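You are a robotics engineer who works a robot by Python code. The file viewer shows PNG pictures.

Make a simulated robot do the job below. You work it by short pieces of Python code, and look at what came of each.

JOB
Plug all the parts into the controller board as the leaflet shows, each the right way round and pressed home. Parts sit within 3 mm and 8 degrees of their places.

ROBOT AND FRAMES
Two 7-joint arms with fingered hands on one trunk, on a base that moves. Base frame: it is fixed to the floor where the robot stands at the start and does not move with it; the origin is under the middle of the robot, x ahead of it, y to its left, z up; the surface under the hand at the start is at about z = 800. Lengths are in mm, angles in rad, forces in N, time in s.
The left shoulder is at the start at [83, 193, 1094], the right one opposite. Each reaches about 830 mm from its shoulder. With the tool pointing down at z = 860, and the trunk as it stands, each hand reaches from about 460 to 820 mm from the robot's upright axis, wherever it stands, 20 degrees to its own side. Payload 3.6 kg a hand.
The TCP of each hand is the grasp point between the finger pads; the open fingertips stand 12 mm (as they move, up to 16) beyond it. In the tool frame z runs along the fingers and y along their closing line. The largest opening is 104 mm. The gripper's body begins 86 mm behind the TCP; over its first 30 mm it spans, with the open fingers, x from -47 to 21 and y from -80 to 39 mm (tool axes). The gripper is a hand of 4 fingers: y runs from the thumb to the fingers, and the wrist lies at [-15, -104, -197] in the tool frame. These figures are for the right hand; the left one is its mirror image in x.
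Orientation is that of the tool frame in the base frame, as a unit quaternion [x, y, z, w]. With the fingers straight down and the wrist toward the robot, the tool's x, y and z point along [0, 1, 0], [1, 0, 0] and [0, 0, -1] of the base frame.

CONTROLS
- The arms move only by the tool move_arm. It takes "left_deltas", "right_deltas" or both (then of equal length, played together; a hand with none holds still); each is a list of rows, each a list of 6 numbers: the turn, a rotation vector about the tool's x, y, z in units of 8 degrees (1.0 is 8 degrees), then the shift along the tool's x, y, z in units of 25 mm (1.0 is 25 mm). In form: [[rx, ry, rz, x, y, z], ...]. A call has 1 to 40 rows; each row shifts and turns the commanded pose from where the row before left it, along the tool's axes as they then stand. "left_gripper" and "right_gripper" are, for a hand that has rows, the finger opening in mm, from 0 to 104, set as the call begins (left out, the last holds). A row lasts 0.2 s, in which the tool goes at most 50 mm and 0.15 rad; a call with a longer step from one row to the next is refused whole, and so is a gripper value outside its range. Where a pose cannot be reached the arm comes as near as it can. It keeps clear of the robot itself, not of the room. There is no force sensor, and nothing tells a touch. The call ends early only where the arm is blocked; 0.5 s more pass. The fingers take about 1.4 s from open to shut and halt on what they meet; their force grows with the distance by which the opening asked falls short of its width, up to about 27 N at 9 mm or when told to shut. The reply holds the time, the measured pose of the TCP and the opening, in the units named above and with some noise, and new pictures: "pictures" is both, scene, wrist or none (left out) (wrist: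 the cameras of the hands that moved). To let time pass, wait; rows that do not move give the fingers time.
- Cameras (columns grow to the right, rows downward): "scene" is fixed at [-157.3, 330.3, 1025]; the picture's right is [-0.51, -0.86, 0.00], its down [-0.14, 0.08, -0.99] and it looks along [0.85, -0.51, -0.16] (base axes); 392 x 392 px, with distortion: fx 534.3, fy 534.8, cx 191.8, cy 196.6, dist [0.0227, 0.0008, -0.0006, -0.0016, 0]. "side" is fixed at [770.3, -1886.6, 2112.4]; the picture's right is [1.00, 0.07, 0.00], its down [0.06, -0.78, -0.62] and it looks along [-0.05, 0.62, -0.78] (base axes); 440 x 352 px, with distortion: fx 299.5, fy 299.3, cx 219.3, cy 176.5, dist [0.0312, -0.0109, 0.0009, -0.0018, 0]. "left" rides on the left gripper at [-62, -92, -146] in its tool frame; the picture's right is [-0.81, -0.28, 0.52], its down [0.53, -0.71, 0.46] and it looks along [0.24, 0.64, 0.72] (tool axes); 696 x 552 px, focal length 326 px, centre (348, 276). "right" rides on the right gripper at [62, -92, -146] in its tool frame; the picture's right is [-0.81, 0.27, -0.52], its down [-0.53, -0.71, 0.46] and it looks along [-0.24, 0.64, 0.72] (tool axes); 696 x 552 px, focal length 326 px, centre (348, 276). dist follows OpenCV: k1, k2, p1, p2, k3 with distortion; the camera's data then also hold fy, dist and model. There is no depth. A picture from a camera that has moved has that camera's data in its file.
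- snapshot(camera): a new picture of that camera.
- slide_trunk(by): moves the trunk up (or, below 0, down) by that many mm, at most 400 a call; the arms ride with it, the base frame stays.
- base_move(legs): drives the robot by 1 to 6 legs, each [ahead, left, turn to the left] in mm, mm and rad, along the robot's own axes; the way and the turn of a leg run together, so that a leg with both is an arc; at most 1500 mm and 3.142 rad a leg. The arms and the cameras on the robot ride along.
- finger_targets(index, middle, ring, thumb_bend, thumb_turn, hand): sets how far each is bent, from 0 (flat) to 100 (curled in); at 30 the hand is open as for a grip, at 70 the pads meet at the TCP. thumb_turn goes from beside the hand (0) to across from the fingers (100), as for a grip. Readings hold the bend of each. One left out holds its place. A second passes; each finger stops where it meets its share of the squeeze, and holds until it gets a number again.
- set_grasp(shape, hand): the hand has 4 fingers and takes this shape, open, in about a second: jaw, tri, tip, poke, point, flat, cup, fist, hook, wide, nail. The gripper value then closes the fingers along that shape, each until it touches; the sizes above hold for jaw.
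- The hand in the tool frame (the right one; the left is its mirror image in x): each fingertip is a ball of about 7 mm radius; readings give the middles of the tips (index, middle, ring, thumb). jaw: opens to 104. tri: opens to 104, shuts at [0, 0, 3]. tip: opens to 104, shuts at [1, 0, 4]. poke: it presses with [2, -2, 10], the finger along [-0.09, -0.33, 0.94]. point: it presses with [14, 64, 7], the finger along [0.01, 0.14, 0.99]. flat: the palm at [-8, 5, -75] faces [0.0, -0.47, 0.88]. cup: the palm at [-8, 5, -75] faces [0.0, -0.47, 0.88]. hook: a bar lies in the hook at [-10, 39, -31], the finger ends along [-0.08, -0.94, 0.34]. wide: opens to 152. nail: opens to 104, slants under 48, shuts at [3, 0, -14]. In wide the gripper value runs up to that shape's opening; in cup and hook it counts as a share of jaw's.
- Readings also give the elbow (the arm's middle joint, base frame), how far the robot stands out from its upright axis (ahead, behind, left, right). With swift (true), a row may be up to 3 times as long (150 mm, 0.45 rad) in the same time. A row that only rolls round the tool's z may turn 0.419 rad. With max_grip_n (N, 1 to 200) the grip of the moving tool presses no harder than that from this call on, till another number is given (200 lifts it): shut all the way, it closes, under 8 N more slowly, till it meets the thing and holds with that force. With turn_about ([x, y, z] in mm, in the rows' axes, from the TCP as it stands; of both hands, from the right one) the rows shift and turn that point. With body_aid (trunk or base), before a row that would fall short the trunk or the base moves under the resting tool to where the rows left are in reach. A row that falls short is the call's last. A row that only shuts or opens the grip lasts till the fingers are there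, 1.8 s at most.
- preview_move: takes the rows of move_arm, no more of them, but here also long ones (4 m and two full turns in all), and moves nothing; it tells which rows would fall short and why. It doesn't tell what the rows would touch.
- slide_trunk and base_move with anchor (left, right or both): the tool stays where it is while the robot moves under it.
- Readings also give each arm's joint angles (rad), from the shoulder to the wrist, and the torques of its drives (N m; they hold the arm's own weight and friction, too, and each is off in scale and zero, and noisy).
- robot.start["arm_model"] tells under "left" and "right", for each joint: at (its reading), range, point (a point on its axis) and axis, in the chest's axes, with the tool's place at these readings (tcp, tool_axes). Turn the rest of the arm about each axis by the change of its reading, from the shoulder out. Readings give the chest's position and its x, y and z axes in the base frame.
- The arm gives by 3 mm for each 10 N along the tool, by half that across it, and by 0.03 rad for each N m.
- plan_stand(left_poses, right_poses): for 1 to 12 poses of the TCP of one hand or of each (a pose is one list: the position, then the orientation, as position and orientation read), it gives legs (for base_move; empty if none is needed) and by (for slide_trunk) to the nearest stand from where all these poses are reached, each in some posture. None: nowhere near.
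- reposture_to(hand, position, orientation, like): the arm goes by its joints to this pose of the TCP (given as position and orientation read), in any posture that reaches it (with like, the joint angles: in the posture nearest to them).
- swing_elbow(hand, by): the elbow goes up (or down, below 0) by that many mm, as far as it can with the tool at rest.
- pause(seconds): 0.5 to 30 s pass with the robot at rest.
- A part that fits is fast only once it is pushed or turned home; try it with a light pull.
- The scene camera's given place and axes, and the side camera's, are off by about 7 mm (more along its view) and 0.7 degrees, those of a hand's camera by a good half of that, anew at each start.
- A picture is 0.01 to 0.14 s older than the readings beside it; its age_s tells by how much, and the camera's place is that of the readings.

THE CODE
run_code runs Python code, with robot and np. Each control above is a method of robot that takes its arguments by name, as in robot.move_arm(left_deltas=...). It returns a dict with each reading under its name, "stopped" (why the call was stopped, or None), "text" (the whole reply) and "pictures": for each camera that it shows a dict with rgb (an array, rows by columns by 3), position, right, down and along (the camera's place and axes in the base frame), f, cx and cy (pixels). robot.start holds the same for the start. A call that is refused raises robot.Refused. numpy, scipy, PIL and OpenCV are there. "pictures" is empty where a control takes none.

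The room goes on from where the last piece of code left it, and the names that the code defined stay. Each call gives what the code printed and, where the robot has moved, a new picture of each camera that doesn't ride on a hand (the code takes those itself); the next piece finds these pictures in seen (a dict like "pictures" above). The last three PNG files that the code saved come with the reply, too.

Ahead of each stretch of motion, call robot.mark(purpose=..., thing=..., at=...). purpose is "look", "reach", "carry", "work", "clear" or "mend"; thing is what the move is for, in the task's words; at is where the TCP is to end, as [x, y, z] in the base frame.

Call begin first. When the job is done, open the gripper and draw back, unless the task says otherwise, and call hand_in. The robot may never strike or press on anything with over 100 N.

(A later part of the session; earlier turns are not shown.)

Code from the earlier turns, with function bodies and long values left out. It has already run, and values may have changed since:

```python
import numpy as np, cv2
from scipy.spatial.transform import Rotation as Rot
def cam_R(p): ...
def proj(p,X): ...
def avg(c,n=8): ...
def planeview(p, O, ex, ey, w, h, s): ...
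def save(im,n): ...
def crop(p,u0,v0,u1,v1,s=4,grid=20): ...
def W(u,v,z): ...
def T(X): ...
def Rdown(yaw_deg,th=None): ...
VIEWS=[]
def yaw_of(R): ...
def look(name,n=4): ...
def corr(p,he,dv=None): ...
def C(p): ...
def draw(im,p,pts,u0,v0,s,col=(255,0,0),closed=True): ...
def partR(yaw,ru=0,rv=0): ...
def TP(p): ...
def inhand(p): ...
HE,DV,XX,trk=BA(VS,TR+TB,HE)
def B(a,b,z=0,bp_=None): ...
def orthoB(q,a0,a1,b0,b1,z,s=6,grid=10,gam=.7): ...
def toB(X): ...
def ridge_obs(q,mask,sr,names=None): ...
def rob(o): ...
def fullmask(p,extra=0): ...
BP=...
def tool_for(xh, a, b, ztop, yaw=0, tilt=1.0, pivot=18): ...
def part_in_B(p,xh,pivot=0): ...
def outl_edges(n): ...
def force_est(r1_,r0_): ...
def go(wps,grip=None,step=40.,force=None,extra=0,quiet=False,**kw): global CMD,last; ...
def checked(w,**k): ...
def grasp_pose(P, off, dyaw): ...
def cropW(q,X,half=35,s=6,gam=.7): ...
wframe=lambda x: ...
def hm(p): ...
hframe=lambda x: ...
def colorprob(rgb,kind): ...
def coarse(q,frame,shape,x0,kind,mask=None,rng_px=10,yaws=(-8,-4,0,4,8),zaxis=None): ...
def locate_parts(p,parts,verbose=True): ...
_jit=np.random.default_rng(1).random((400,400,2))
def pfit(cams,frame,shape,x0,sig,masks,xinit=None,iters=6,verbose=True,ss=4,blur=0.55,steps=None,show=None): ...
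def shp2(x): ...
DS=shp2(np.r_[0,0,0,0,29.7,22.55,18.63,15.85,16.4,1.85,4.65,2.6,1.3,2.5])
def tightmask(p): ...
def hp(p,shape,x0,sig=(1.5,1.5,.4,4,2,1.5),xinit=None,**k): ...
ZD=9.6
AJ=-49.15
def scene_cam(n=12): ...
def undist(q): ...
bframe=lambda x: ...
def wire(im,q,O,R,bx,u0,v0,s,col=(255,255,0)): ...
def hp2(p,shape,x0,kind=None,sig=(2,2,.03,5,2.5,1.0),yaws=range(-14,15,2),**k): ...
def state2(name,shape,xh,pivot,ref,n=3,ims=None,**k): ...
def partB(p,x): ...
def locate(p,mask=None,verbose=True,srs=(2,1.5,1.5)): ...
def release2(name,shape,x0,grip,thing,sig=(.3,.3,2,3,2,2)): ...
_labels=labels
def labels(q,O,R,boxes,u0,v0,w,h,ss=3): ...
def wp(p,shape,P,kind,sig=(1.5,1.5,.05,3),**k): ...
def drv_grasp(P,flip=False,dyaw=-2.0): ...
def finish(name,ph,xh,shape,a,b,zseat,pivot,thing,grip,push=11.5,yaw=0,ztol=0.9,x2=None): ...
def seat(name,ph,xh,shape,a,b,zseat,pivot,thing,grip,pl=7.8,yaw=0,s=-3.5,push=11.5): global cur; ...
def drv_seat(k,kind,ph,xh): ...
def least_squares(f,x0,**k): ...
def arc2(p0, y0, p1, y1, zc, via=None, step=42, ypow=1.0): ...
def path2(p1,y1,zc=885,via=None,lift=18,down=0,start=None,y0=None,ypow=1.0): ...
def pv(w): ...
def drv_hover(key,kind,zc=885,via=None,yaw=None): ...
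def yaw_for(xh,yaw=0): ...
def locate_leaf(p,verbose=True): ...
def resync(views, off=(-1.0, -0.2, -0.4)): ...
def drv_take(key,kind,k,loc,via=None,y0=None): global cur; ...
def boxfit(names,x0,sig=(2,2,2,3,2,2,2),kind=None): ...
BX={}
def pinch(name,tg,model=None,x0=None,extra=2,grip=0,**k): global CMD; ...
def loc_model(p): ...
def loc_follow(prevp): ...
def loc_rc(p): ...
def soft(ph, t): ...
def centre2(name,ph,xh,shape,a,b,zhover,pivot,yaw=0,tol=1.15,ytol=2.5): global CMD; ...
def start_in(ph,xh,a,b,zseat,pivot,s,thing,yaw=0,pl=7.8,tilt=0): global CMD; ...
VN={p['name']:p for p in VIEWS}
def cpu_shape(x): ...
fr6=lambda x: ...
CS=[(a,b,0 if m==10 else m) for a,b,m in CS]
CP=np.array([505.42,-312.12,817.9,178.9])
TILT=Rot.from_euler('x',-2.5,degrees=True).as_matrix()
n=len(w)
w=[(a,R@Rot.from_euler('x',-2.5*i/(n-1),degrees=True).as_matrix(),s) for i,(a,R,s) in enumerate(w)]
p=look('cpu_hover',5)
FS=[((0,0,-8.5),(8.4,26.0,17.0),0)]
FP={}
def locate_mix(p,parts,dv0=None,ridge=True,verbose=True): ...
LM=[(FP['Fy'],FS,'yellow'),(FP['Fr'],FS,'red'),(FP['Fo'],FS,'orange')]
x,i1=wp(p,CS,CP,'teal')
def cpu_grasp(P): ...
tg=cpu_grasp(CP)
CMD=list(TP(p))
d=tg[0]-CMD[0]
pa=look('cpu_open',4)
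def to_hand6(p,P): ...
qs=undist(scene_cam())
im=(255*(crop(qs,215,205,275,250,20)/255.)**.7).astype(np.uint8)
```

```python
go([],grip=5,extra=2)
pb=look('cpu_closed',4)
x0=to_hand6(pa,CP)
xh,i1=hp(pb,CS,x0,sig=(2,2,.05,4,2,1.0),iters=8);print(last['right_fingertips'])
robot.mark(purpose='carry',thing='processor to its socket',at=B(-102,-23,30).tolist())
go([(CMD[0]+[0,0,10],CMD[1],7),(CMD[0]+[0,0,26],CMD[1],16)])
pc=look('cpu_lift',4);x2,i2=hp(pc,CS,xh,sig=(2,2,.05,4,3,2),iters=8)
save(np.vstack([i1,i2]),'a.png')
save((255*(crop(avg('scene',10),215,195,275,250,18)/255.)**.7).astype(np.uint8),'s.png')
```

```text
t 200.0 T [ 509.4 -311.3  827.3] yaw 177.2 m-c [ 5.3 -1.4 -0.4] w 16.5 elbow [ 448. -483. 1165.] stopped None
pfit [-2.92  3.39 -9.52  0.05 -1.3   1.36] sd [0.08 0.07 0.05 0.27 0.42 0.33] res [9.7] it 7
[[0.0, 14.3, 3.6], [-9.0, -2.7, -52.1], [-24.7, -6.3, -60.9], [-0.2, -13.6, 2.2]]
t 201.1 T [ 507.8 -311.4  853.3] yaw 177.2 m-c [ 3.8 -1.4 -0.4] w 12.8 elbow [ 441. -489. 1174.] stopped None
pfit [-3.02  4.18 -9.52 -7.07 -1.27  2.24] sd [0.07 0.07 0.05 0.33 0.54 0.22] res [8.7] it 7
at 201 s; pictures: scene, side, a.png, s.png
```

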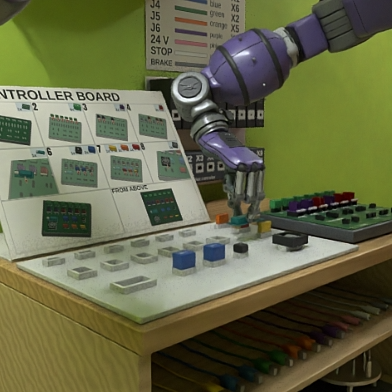

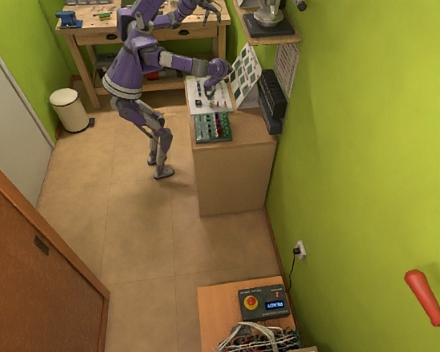

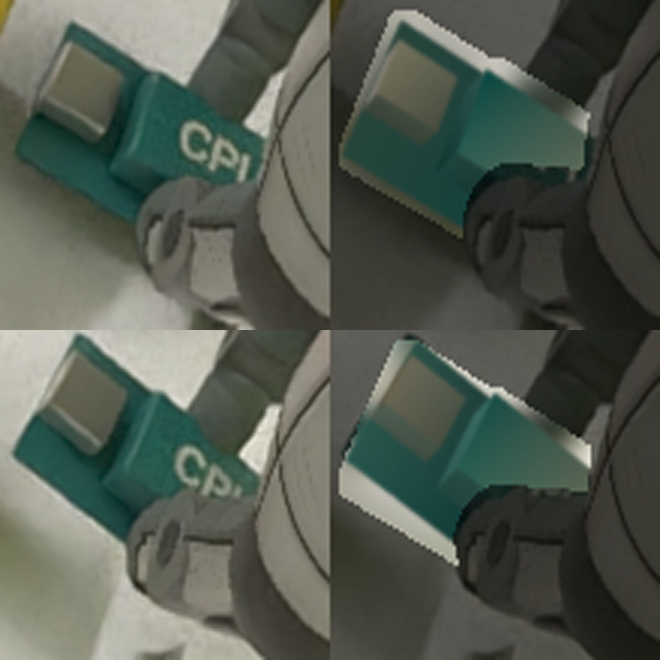

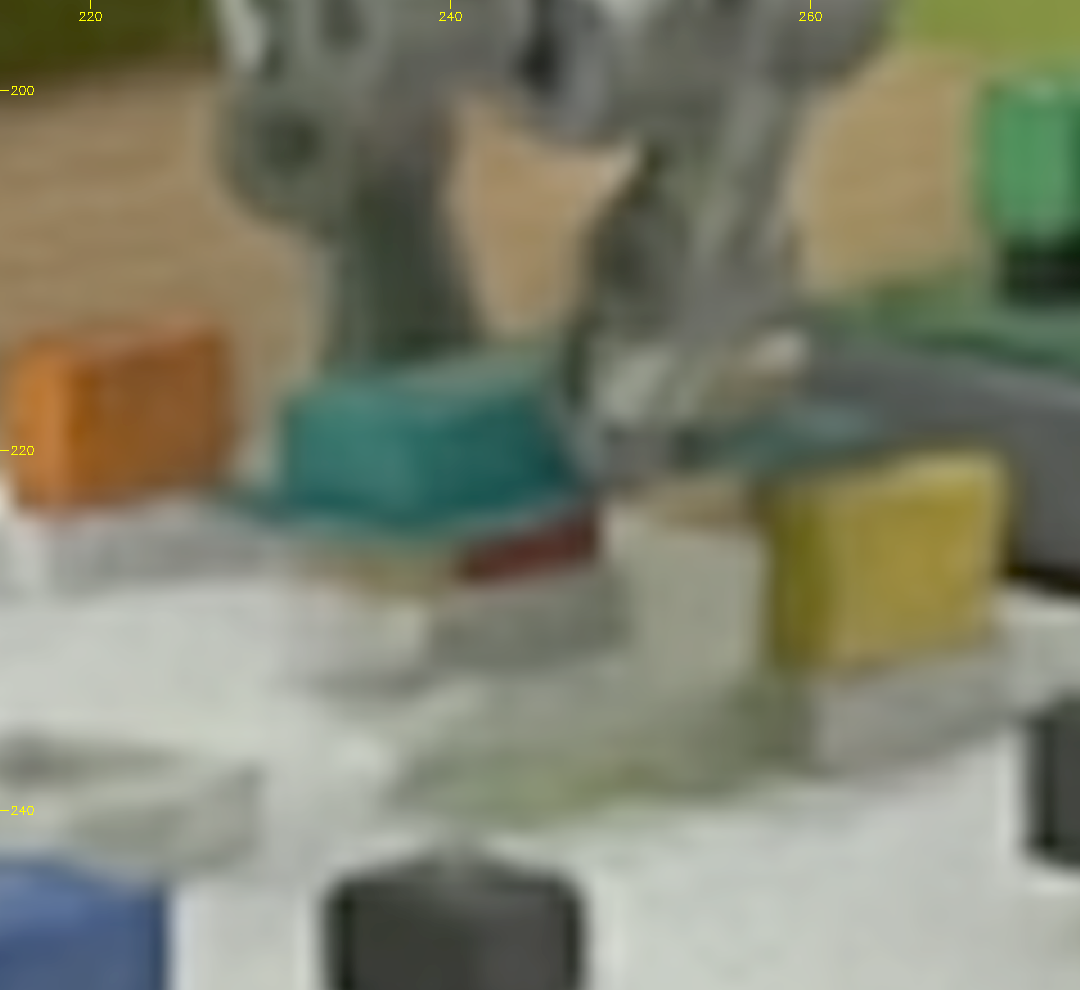

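```python
x2,i2=hp(pc,CS,x2,sig=(2,2,.05,4,3,2),iters=10);print(last['right_fingertips'])
xh=x2.copy();xh[4]=0;xh[5]=2.4
AP,BPc=-104.2,-20.6
resync([pb,pc])
tg=tool_for(xh,AP,BPc,ZD+7.8+5,tilt=1,pivot=8)
w=path2(tg[0],yaw_of(tg[1]),895,None,lift=0,down=10)
w=[(a,R@TILT,s) for a,R,s in w];print(Rot.from_matrix(w[-1][1].T@tg[1]).magnitude())
checked(w)
ph=look('cpu_over',6);VN[ph['name']]=ph;locate(ph)
xh,i3=hp(ph,CS,xh,sig=(2,2,.05,4,3,2),iters=10);print(part_in_B(ph,xh,8),last['right_fingertips'])
save(np.vstack([i2,i3]),'a.png');save(crop(ph,0,0,696,552,2,50),'r.png')
qs=undist(scene_cam());im=(255*(crop(qs,285,185,345,230,20)/255.)**.7).astype(np.uint8);wire(im,qs,*bframe(partB(ph,xh)),CS,285,185,20);save(im,'s.png')
```

```text
pfit [-3.01  5.36 -9.53 -6.75 -0.13  2.28] sd [0.05 0.05 0.05 0.23 0.36 0.18] res [9.6] it 9
[[1.9, 11.6, 5.0], [-9.2, -3.0, -57.1], [-24.9, -5.5, -64.3], [2.5, -13.2, 3.2]]
0.0017453292519943363
t 207.1 T [ 480.  -513.9  857.1] yaw 5.2 m-c [ 2.4 -0.2 -0.7] w 12.2 elbow [ 108. -633. 1140.] stopped None
loc cpu_over dv [-0.22  0.36 -0.89 -0.05 -0.02  0.07] n 307 / 319 med 0.09 TCP_B [-100.17  -24.8    30.32] rot [-2.71  0.73 -6.66]
pfit [-5.    5.61 -9.53 -6.92  7.58  3.65] sd [0.14 0.21 0.05 0.74 0.97 0.66] res [12.1] it 9
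(array([-105.60224215,  -18.54883009,   12.70009243]), array([ 7.9816974 ,  1.86693439, -0.04965961])) [[1.2, 13.5, 4.2], [-8.6, -1.8, -59.2], [-25.2, -3.9, -66.8], [-0.4, -14.4, 2.1]]
at 207 s; pictures: scene, side, a.png, r.png, s.png
```

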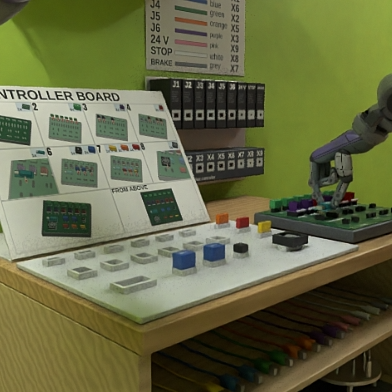

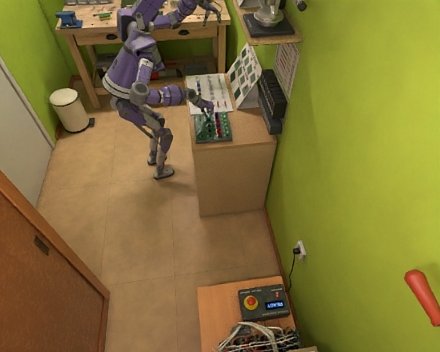

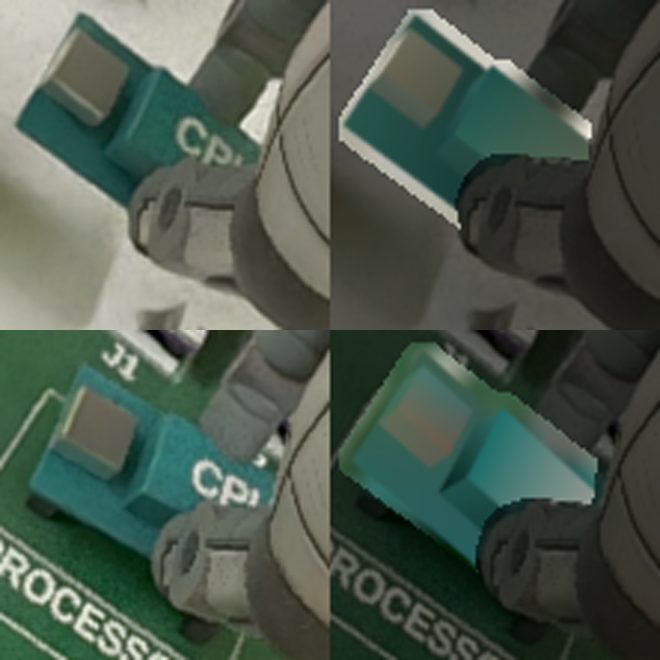

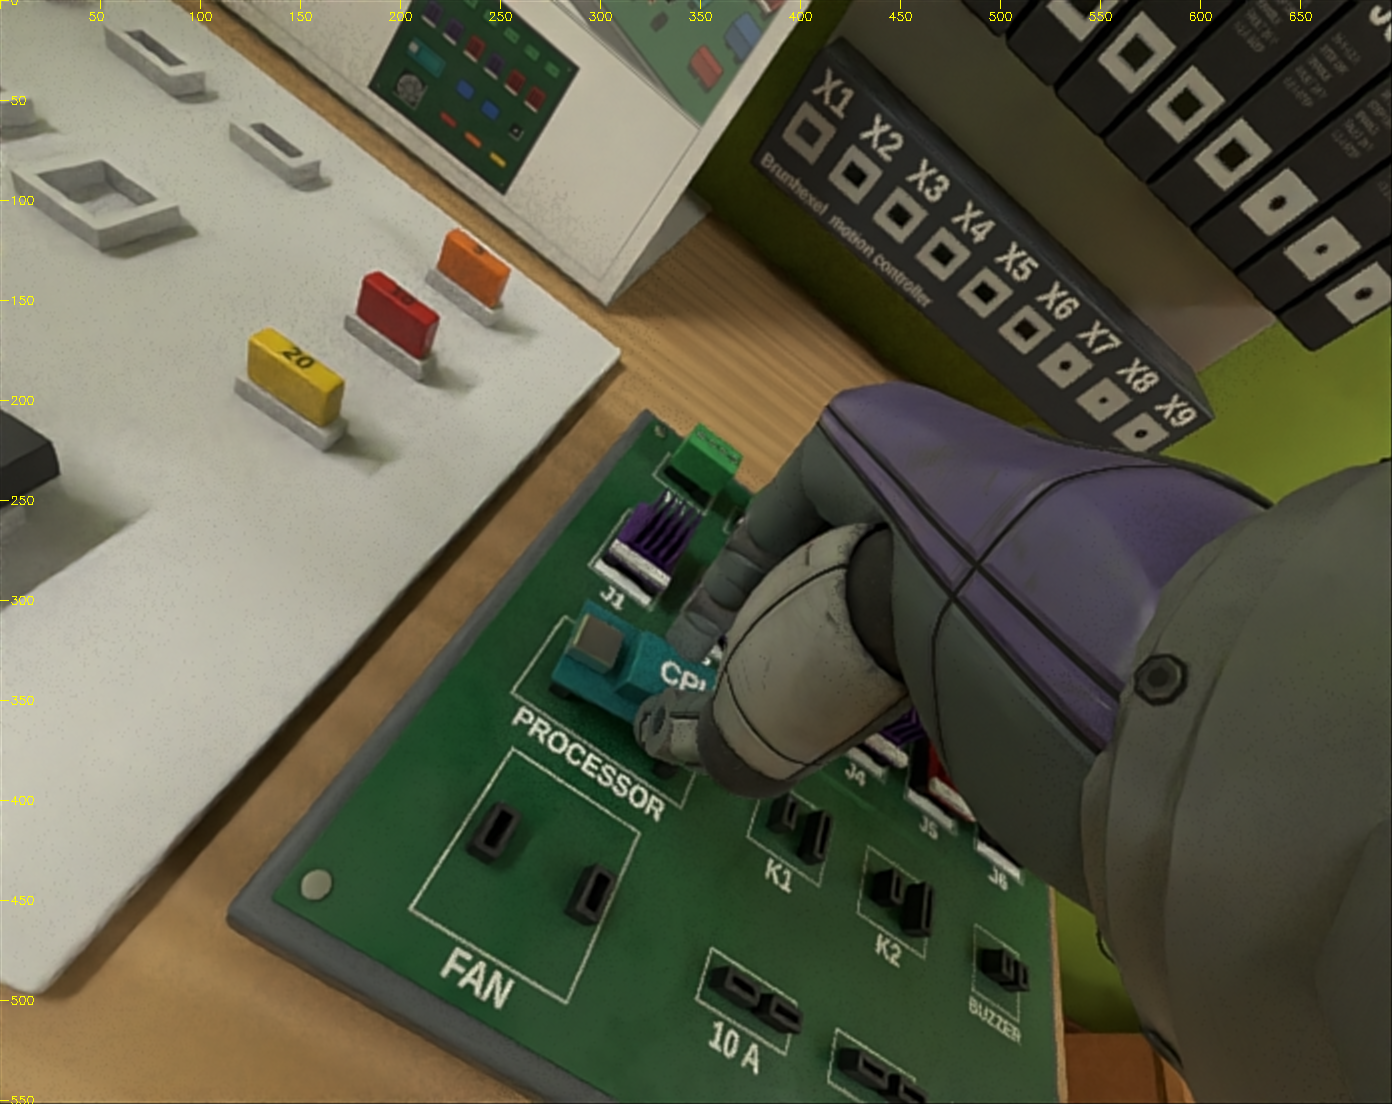

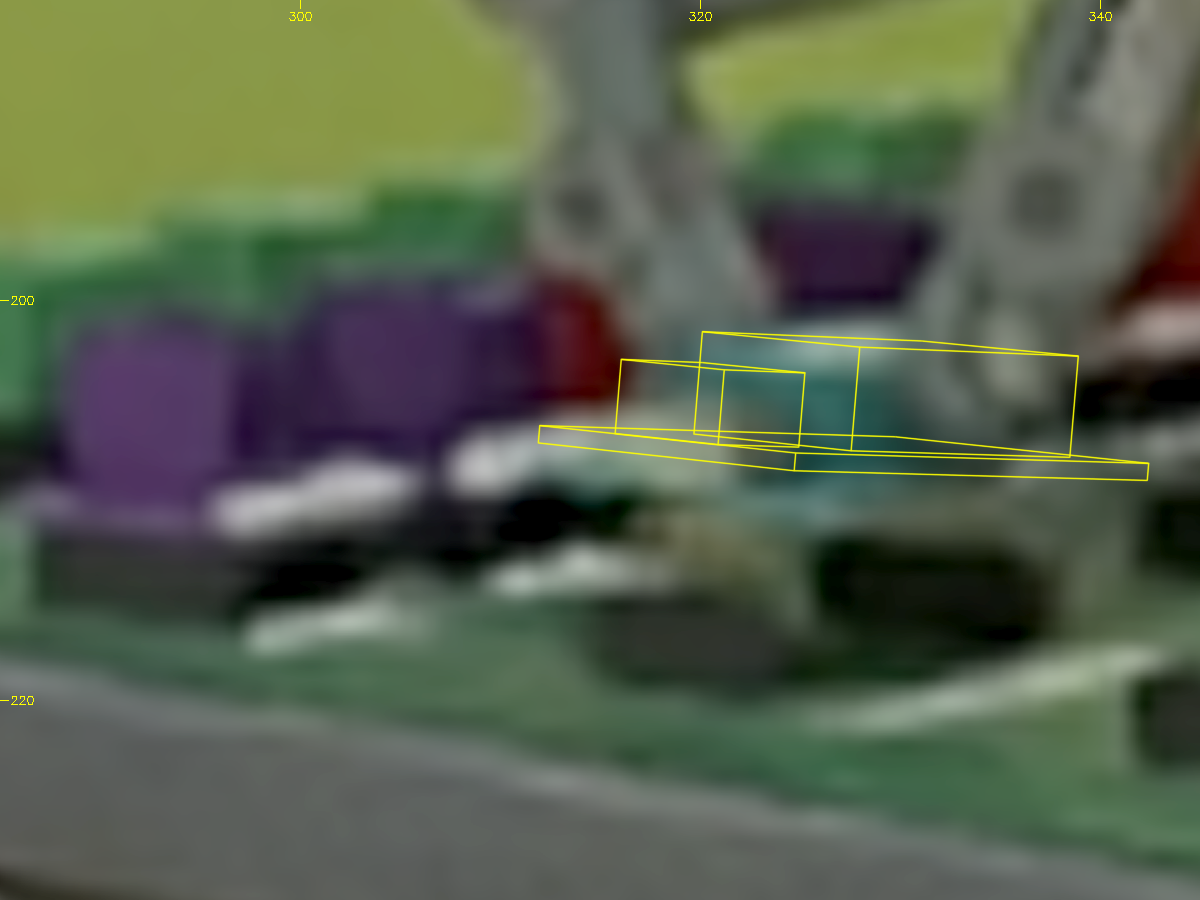

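```python
def hp_res(p,shape,x0,**k):
    import io,contextlib,re
    f=io.StringIO()
    with contextlib.redirect_stdout(f): x,im=hp(p,shape,x0,**k)
    return float(re.search(r'res \[\s*([\d.]+)',f.getvalue()).group(1)),x,im
def multistart(p,shape,x0,yaws,sig=(2,2,.05,4,3,1.5),dvs=((0,0),)):
    out=[]
    for y in yaws:
        for du,dv_ in dvs:
            x=np.array(x0,float);x[3]=y;x[0]+=du;x[1]+=dv_;r_,x,im=hp_res(p,shape,x,sig=sig,iters=8);r_,x,im=hp_res(p,shape,x,sig=sig,iters=6);out.append((r_,x,im));print(r_,x.round(2))
    out.sort(key=lambda o:o[0]);return out[0][1],out[0][2]
xh,im=multistart(ph,CS,[-3,3.5,-9.5,0,0,2.4],(-3,1,5),dvs=((0,0),(0,-2)))
print(part_in_B(ph,xh,8))
q=inhand(ph);im2=(255*(crop(q,265,285,375,385,10)/255.)**.7).astype(np.uint8);wire(im2,q,*hframe(xh),CS,265,285,10);save(im2,'a.png')
im=(255*(crop(qs,285,185,345,230,20)/255.)**.7).astype(np.uint8);wire(im,qs,*bframe(partB(ph,xh)),CS,285,185,20);save(im,'s.png')
```

```text
11.5 [-4.66  3.92 -9.51 -4.66  6.81  1.33]
11.7 [-5.53  1.72 -9.51 -6.56  5.95  2.47]
8.8 [-3.36  3.66 -9.51  1.13  2.08  0.84]
9.5 [-3.37  0.82 -9.51 -3.08 -5.39  0.21]
8.8 [-3.25  3.62 -9.52  1.3   1.87  0.36]
9.6 [-3.36  0.74 -9.51 -2.78 -4.95  0.47]
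(array([-103.26393485,  -21.00531338,   12.70777559]), array([ 2.74769863, -1.77989235,  7.84884551]))
at 207 s; pictures: a.png, s.png
```

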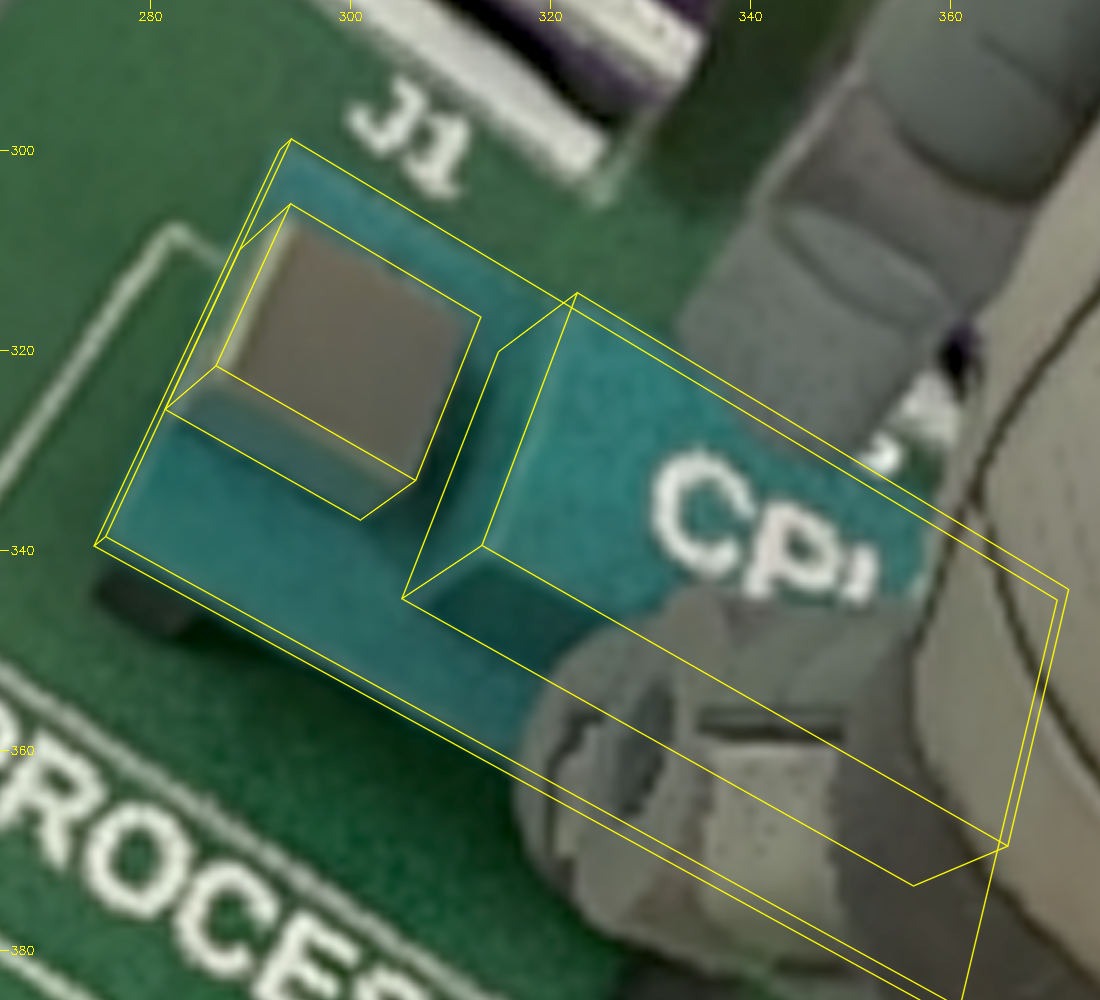

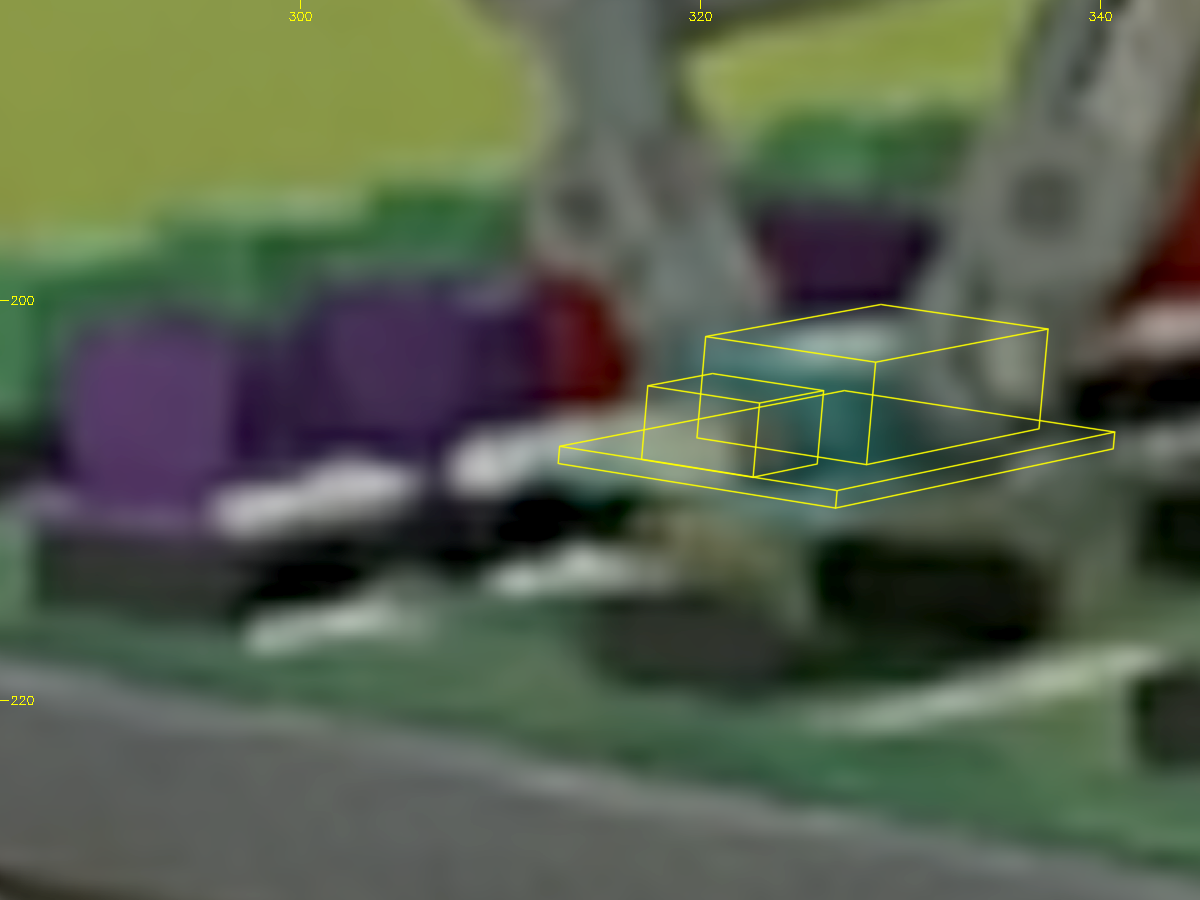

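```python
TEX={}
def labels(q,O,R,boxes,u0,v0,w,h,ss=3):
    L=_labels(q,O,R,boxes,u0,v0,w,h,ss)
    for bi,b in enumerate(boxes):
        if b[1][2]<2.0: L[(L>=bi*3)&(L<bi*3+3)]=bi*3+2
    if id(boxes) in TEX:
        bi,M_,s=TEX[id(boxes)];ce,sz,_=boxes[bi];vv,uu=np.nonzero(L==bi*3+2);J=np.tile(_jit,(3,3,1))[vv,uu]
        u=u0-.5+(uu+J[:,0])/ss;v=v0-.5+(vv+J[:,1])/ss
        d=np.c_[(u-q['cx'])/q['f'],(v-q['cy'])/q['f'],np.ones(len(u))]@(cam_R(q)@R);c=(q['position']-O)@R
        Pp=c+d*((ce[2]+sz[2]/2-c[2])/d[:,2])[:,None]
        i=np.clip(((ce[0]+sz[0]/2-Pp[:,0])*s).astype(int),0,M_.shape[0]-1);j=np.clip(((ce[1]+sz[1]/2-Pp[:,1])*s).astype(int),0,M_.shape[1]-1)
        m=M_[i,j];L[vv[m],uu[m]]=99
    return L
def make_tex(shape,bi,views,P,fn,s=8):
    ce,sz,_=shape[bi];O,R=wframe(P);ims=[]
    for q in views: ims.append(planeview(q,O+R@(np.array(ce)+np.array(sz)/2),-R[:,1],-R[:,0],sz[1],sz[0],s).astype(float))
    im=np.mean(ims,0);M_=fn(im);TEX[id(shape)]=(bi,M_,s);return np.hstack([i.astype(np.uint8) for i in ims]+[np.dstack([M_*255]*3).astype(np.uint8)])
CP0=np.array([505.42,-312.2,817.9,178.9])
def bright(im):
    r_=im[...,0];return r_>(np.percentile(r_,40)+np.percentile(r_,97))/2
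t=make_tex(CS,1,[C(VN['rA_hover']),C(VN['pB_hover'])],CP0,bright)
# check on the picture before closing, where the pose is known
pa=[v for v in VIEWS if v['name']=='cpu_open'][0];x0=to_hand6(pa,CP);print(x0.round(2));xo,i0=hp(pa,CS,x0,sig=(2,2,.05,4,4,3),iters=10)
xh,im=multistart(ph,CS,[-3,3.5,-9.5,0,-2,2.4],(-3,1),dvs=((0,0),(0,-2)),sig=(2,2,.05,4,4,2))
print(part_in_B(ph,xh,8))
save(np.vstack([cv2.resize(t,(660,140)),i0,im]),'b.png')
q=inhand(ph);im2=(255*(crop(q,265,285,375,385,10)/255.)**.7).astype(np.uint8);wire(im2,q,*hframe(xh),CS,265,285,10);save(im2,'a.png')
im=(255*(crop(qs,285,185,345,230,20)/255.)**.7).astype(np.uint8);wire(im,qs,*bframe(partB(ph,xh)),CS,285,185,20);save(im,'s.png')
```

```text
[-2.06  2.71 -9.52  1.92  0.32  2.46]
pfit [-2.1   2.77 -9.51  1.05 -0.09  5.  ] sd [0.04 0.04 0.05 0.2  0.27 0.23] res [6.5] it 7
7.2 [-3.23  3.48 -9.5   1.41  1.69  0.72]
7.4 [-3.23  3.31 -9.54  0.79  0.67  0.73]
7.3 [-3.22  3.45 -9.51  1.35  1.52  0.67]
7.3 [-3.25  3.29 -9.52  0.67  0.51  0.83]
(array([-103.09427415,  -21.22648797,   12.72302604]), array([ 2.35881637, -1.9264379 ,  8.11868135]))
at 207 s; pictures: b.png, a.png, s.png
```

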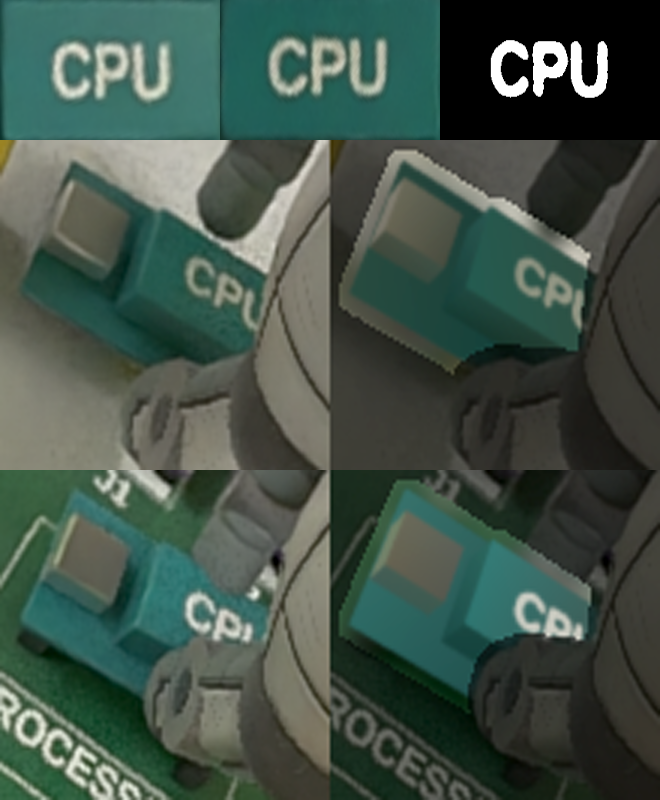

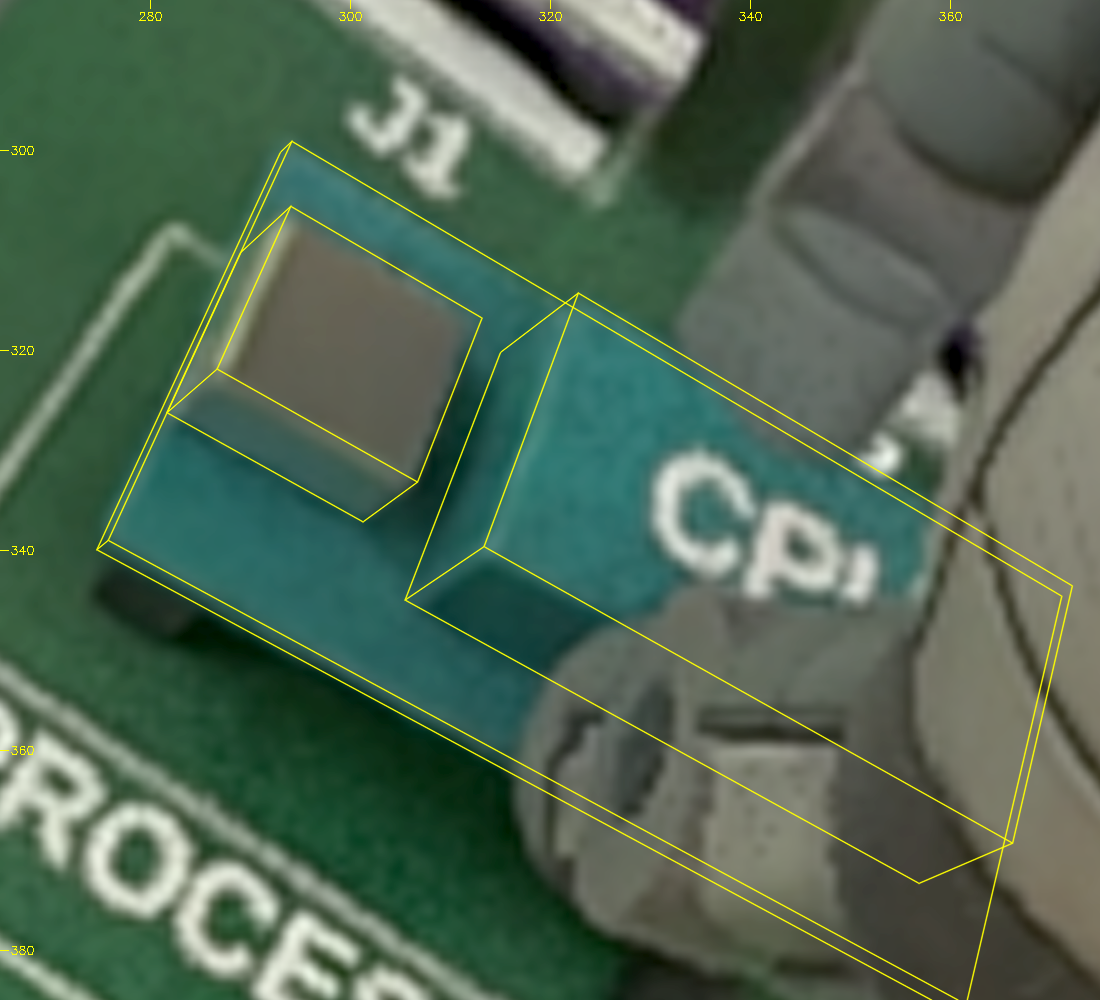

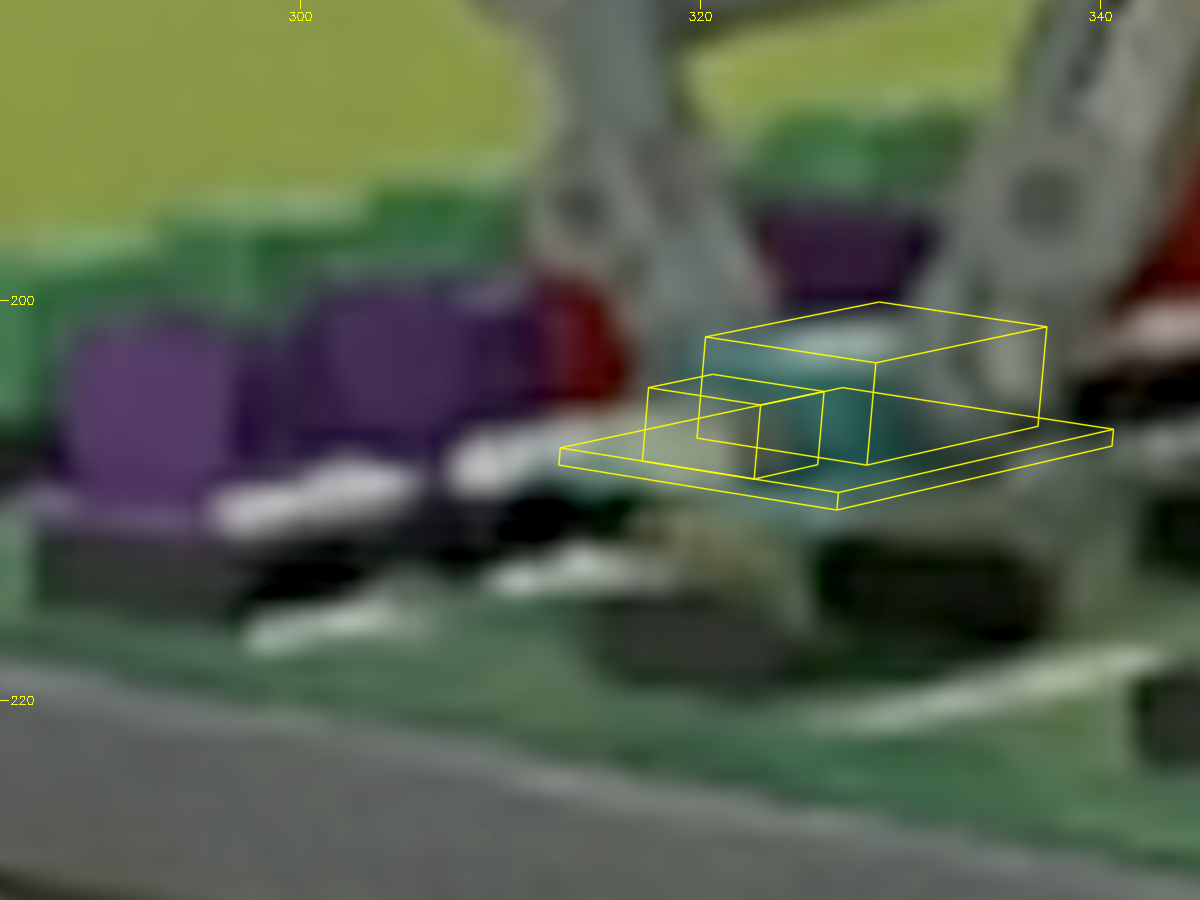

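```python
im=(255*(crop(qs,280,185,360,235,16)/255.)**.7).astype(np.uint8)
wire(im,qs,*bframe([AP,-0.6,8,0,0,0]),[((0,0,-4),(18.4,5,8),0)],280,185,16,(0,255,255))
wire(im,qs,*bframe([AP,-40.6,8,0,0,0]),[((0,0,-4),(24,5,8),0)],280,185,16,(0,255,255))
wire(im,qs,*bframe([-155.2,-6,8,0,0,0]),[((0,0,-4),(12,7,8),0)],280,185,16,(0,255,255))
wire(im,qs,*bframe([AJ,0,9.5,0,0,0]),[DS[5],DS[7]],280,185,16,(0,255,255))
wire(im,qs,*bframe([AJ,-37,9.5,0,0,0]),[DS[5],DS[7]],280,185,16,(0,255,255))
for e in outl_edges('FAN'):draw(im,qs,np.array(e),280,185,16,(255,0,0),closed=False)
wire(im,qs,*bframe(partB(ph,xh)),[CS[2],((0,20,-5.5),(14,1.2,7.8),0),((0,-20,-5.5),(20,1.2,7.8),0)],280,185,16)
save(im,'s.png');save((255*(crop(qs,280,185,360,235,16)/255.)**.7).astype(np.uint8),'s0.png')
```

```text
at 207 s; pictures: s.png, s0.png
```

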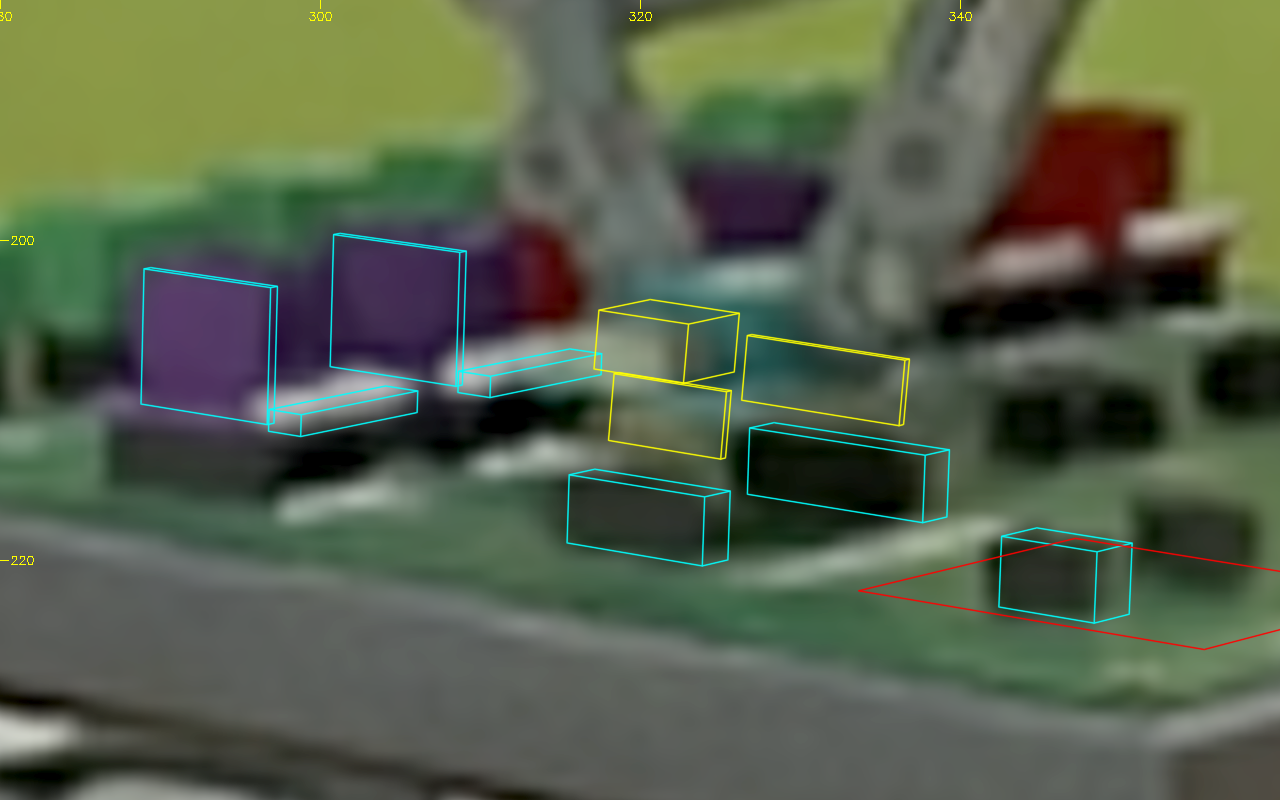

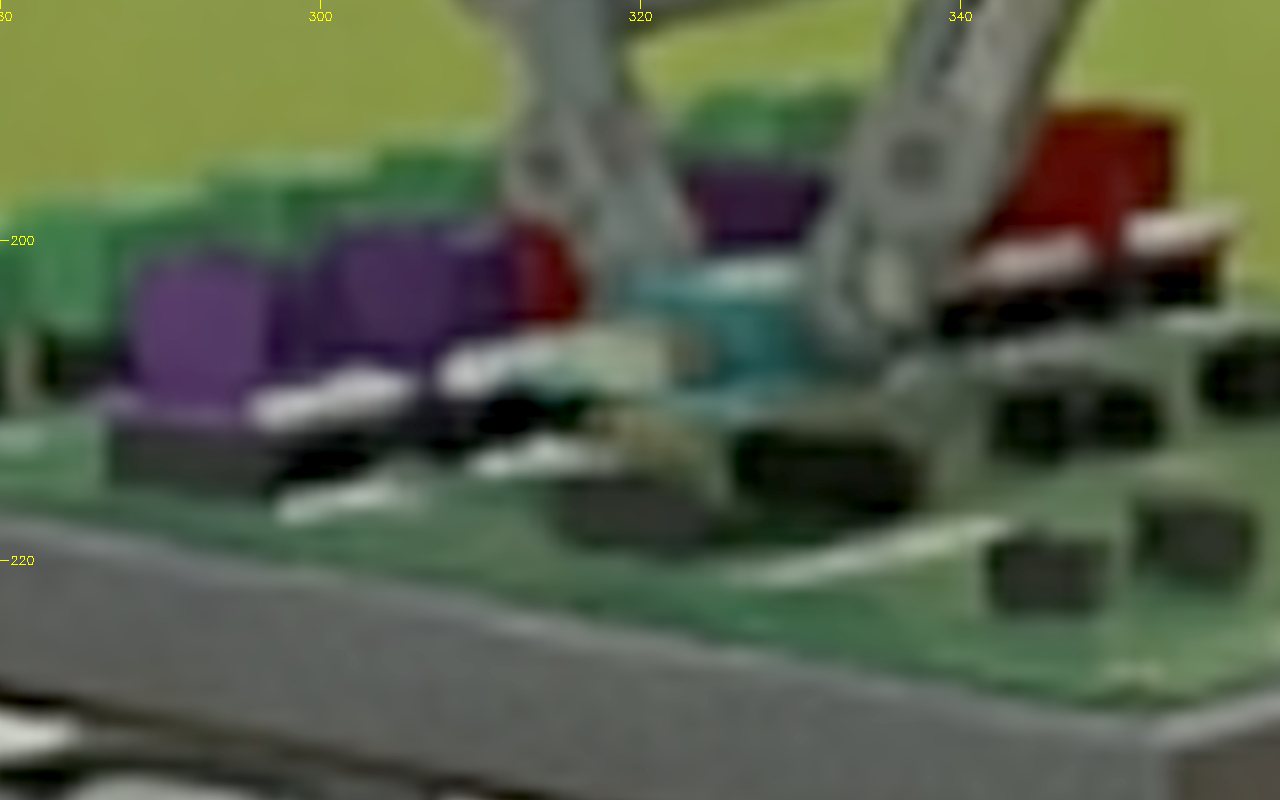

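```python
import inspect
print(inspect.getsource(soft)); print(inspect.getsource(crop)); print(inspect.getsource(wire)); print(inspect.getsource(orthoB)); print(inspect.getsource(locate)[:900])
p=look('cpu_over2',6);locate(p)
x2,im=hp(p,CS,xh,sig=(2,2,1.0,5,3,2),iters=8)
print(part_in_B(p,x2,8),part_in_B(p,x2,0))
save(im,'a.png')
save(cv2.resize(p['rgb'].astype(np.uint8),None,fx=1.5,fy=1.5,interpolation=cv2.INTER_CUBIC),'b.png')
```

```text
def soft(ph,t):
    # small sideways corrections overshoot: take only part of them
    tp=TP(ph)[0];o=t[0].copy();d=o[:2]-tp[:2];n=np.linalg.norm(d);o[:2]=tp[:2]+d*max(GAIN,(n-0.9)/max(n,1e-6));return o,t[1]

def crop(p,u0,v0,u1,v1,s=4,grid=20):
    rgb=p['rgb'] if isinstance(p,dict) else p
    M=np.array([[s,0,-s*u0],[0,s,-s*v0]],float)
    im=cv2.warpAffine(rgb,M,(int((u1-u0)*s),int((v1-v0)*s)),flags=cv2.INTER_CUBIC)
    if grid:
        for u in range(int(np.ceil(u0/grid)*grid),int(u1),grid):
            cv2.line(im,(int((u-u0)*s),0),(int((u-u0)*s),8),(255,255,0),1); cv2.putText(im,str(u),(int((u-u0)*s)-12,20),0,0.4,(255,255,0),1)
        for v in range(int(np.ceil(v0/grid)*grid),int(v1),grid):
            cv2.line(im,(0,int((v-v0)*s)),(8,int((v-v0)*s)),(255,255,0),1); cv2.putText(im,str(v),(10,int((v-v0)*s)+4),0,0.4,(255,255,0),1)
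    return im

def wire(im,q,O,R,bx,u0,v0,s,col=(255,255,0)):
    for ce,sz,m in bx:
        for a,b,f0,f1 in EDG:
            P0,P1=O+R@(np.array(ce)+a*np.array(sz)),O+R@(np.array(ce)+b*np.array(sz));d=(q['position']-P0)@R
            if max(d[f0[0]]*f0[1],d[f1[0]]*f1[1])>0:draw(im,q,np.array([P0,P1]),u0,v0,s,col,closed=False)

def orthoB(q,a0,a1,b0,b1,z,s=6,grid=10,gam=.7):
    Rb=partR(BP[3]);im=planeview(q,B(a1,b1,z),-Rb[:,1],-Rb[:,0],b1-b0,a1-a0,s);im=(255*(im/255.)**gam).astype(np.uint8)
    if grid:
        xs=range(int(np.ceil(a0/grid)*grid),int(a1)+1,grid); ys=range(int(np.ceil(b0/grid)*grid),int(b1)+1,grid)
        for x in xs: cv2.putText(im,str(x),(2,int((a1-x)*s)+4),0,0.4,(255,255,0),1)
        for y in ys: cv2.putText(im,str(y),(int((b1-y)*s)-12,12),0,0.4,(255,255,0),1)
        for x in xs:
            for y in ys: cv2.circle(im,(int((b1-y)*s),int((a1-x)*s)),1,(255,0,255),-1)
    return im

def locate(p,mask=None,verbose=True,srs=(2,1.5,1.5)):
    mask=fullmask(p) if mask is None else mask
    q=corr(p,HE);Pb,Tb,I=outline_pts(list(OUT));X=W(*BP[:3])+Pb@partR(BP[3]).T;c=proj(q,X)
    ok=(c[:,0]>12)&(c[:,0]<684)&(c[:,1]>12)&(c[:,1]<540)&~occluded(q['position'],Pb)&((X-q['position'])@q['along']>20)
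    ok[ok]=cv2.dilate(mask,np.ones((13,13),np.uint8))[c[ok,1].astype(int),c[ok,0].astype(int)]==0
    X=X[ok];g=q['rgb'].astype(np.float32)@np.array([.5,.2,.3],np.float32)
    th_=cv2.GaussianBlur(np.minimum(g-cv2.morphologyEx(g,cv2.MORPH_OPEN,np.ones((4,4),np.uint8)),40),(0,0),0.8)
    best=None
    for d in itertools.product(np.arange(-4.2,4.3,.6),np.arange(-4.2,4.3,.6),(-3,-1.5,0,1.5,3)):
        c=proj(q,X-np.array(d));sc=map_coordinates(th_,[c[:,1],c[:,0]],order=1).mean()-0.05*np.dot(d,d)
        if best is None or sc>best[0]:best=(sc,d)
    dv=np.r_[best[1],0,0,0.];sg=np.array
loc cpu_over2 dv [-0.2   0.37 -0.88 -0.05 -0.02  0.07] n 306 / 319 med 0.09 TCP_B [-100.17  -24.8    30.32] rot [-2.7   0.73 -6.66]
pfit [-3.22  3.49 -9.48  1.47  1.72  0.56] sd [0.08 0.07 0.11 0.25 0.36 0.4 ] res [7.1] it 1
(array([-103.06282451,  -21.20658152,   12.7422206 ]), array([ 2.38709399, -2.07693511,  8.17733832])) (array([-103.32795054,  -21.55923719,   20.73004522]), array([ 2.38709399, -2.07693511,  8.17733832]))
at 207 s; pictures: a.png, b.png
```

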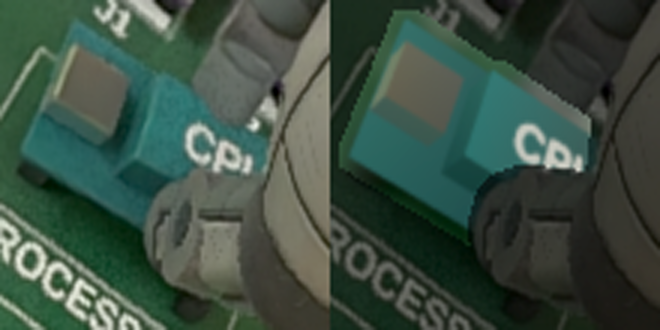

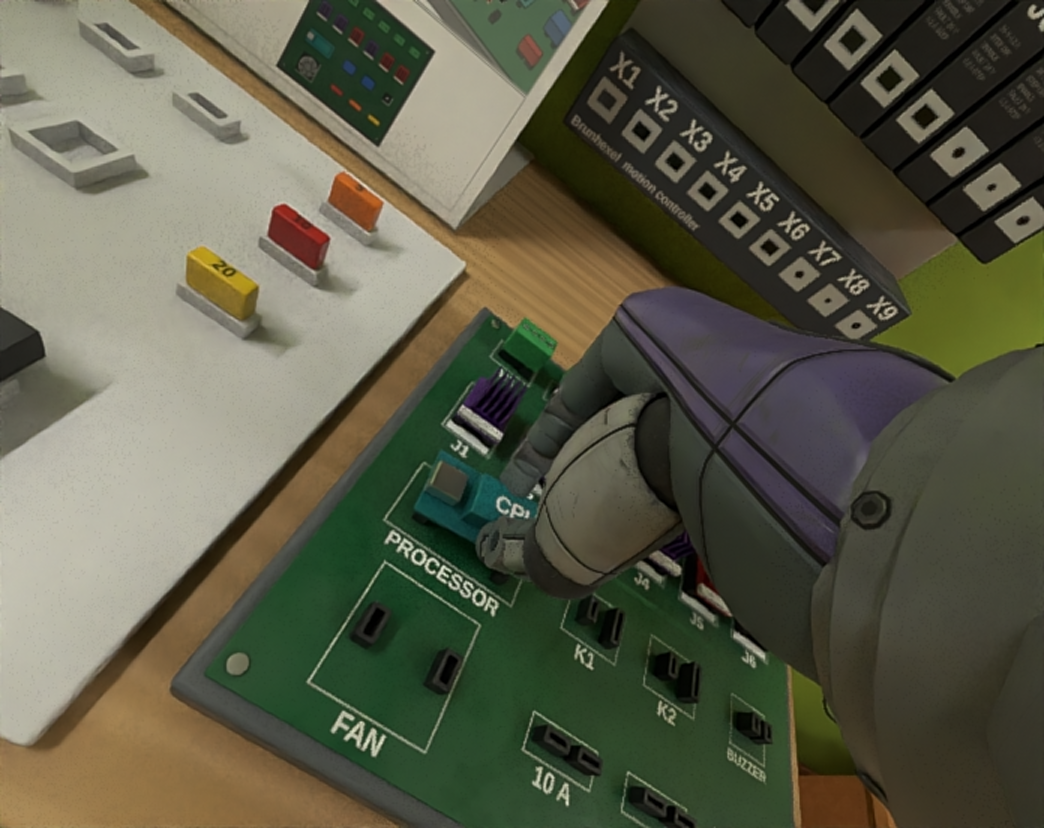

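```python
ph=p;xh=x2.copy()
robot.mark(purpose='carry',thing='processor to PROCESSOR socket',at=tool_for(xh,AP,BPc,ZD+7.8+2.6,0,0.5,8)[0].tolist())
CMD=list(TP(ph));t=soft(ph,tool_for(xh,AP,BPc,ZD+7.8+2.6,0,0.5,8))
print(toB(t[0]),yaw_of(t[1]))
go([(t[0],t[1],3)],quiet=True)
p=look('cpu_c0',6);locate(p)
x2,im=hp(p,CS,xh,sig=(2,2,.5,5,3,2),iters=8)
print(part_in_B(p,x2,8),part_in_B(p,x2,0), force_est(p['r'],ph['r']))
save(im,'a.png')
save(crop(p,240,270,420,430,5),'b.png')
```

```text
[-100.75824629  -24.37744871   29.54658162] -2.7913098244535206
loc cpu_c0 dv [-0.73 -0.62  0.39 -0.12 -0.08  0.1 ] n 303 / 305 med 0.11 TCP_B [-101.19  -24.89   29.81] rot [-0.28 -0.99  1.36]
pfit [ -2.87   3.73 -10.14   1.33   4.96   1.37] sd [0.09 0.09 0.13 0.27 0.39 0.39] res [6.7] it 7
(array([-104.05744349,  -20.71125332,   11.61142413]), array([ 4.00384732,  0.9812541 , -0.02643345])) (array([-103.92068165,  -21.26984524,   19.59072681]), array([ 4.00384732,  0.9812541 , -0.02643345])) [0.7 1.6 0.4]
at 208 s; pictures: scene, side, a.png, b.png
```

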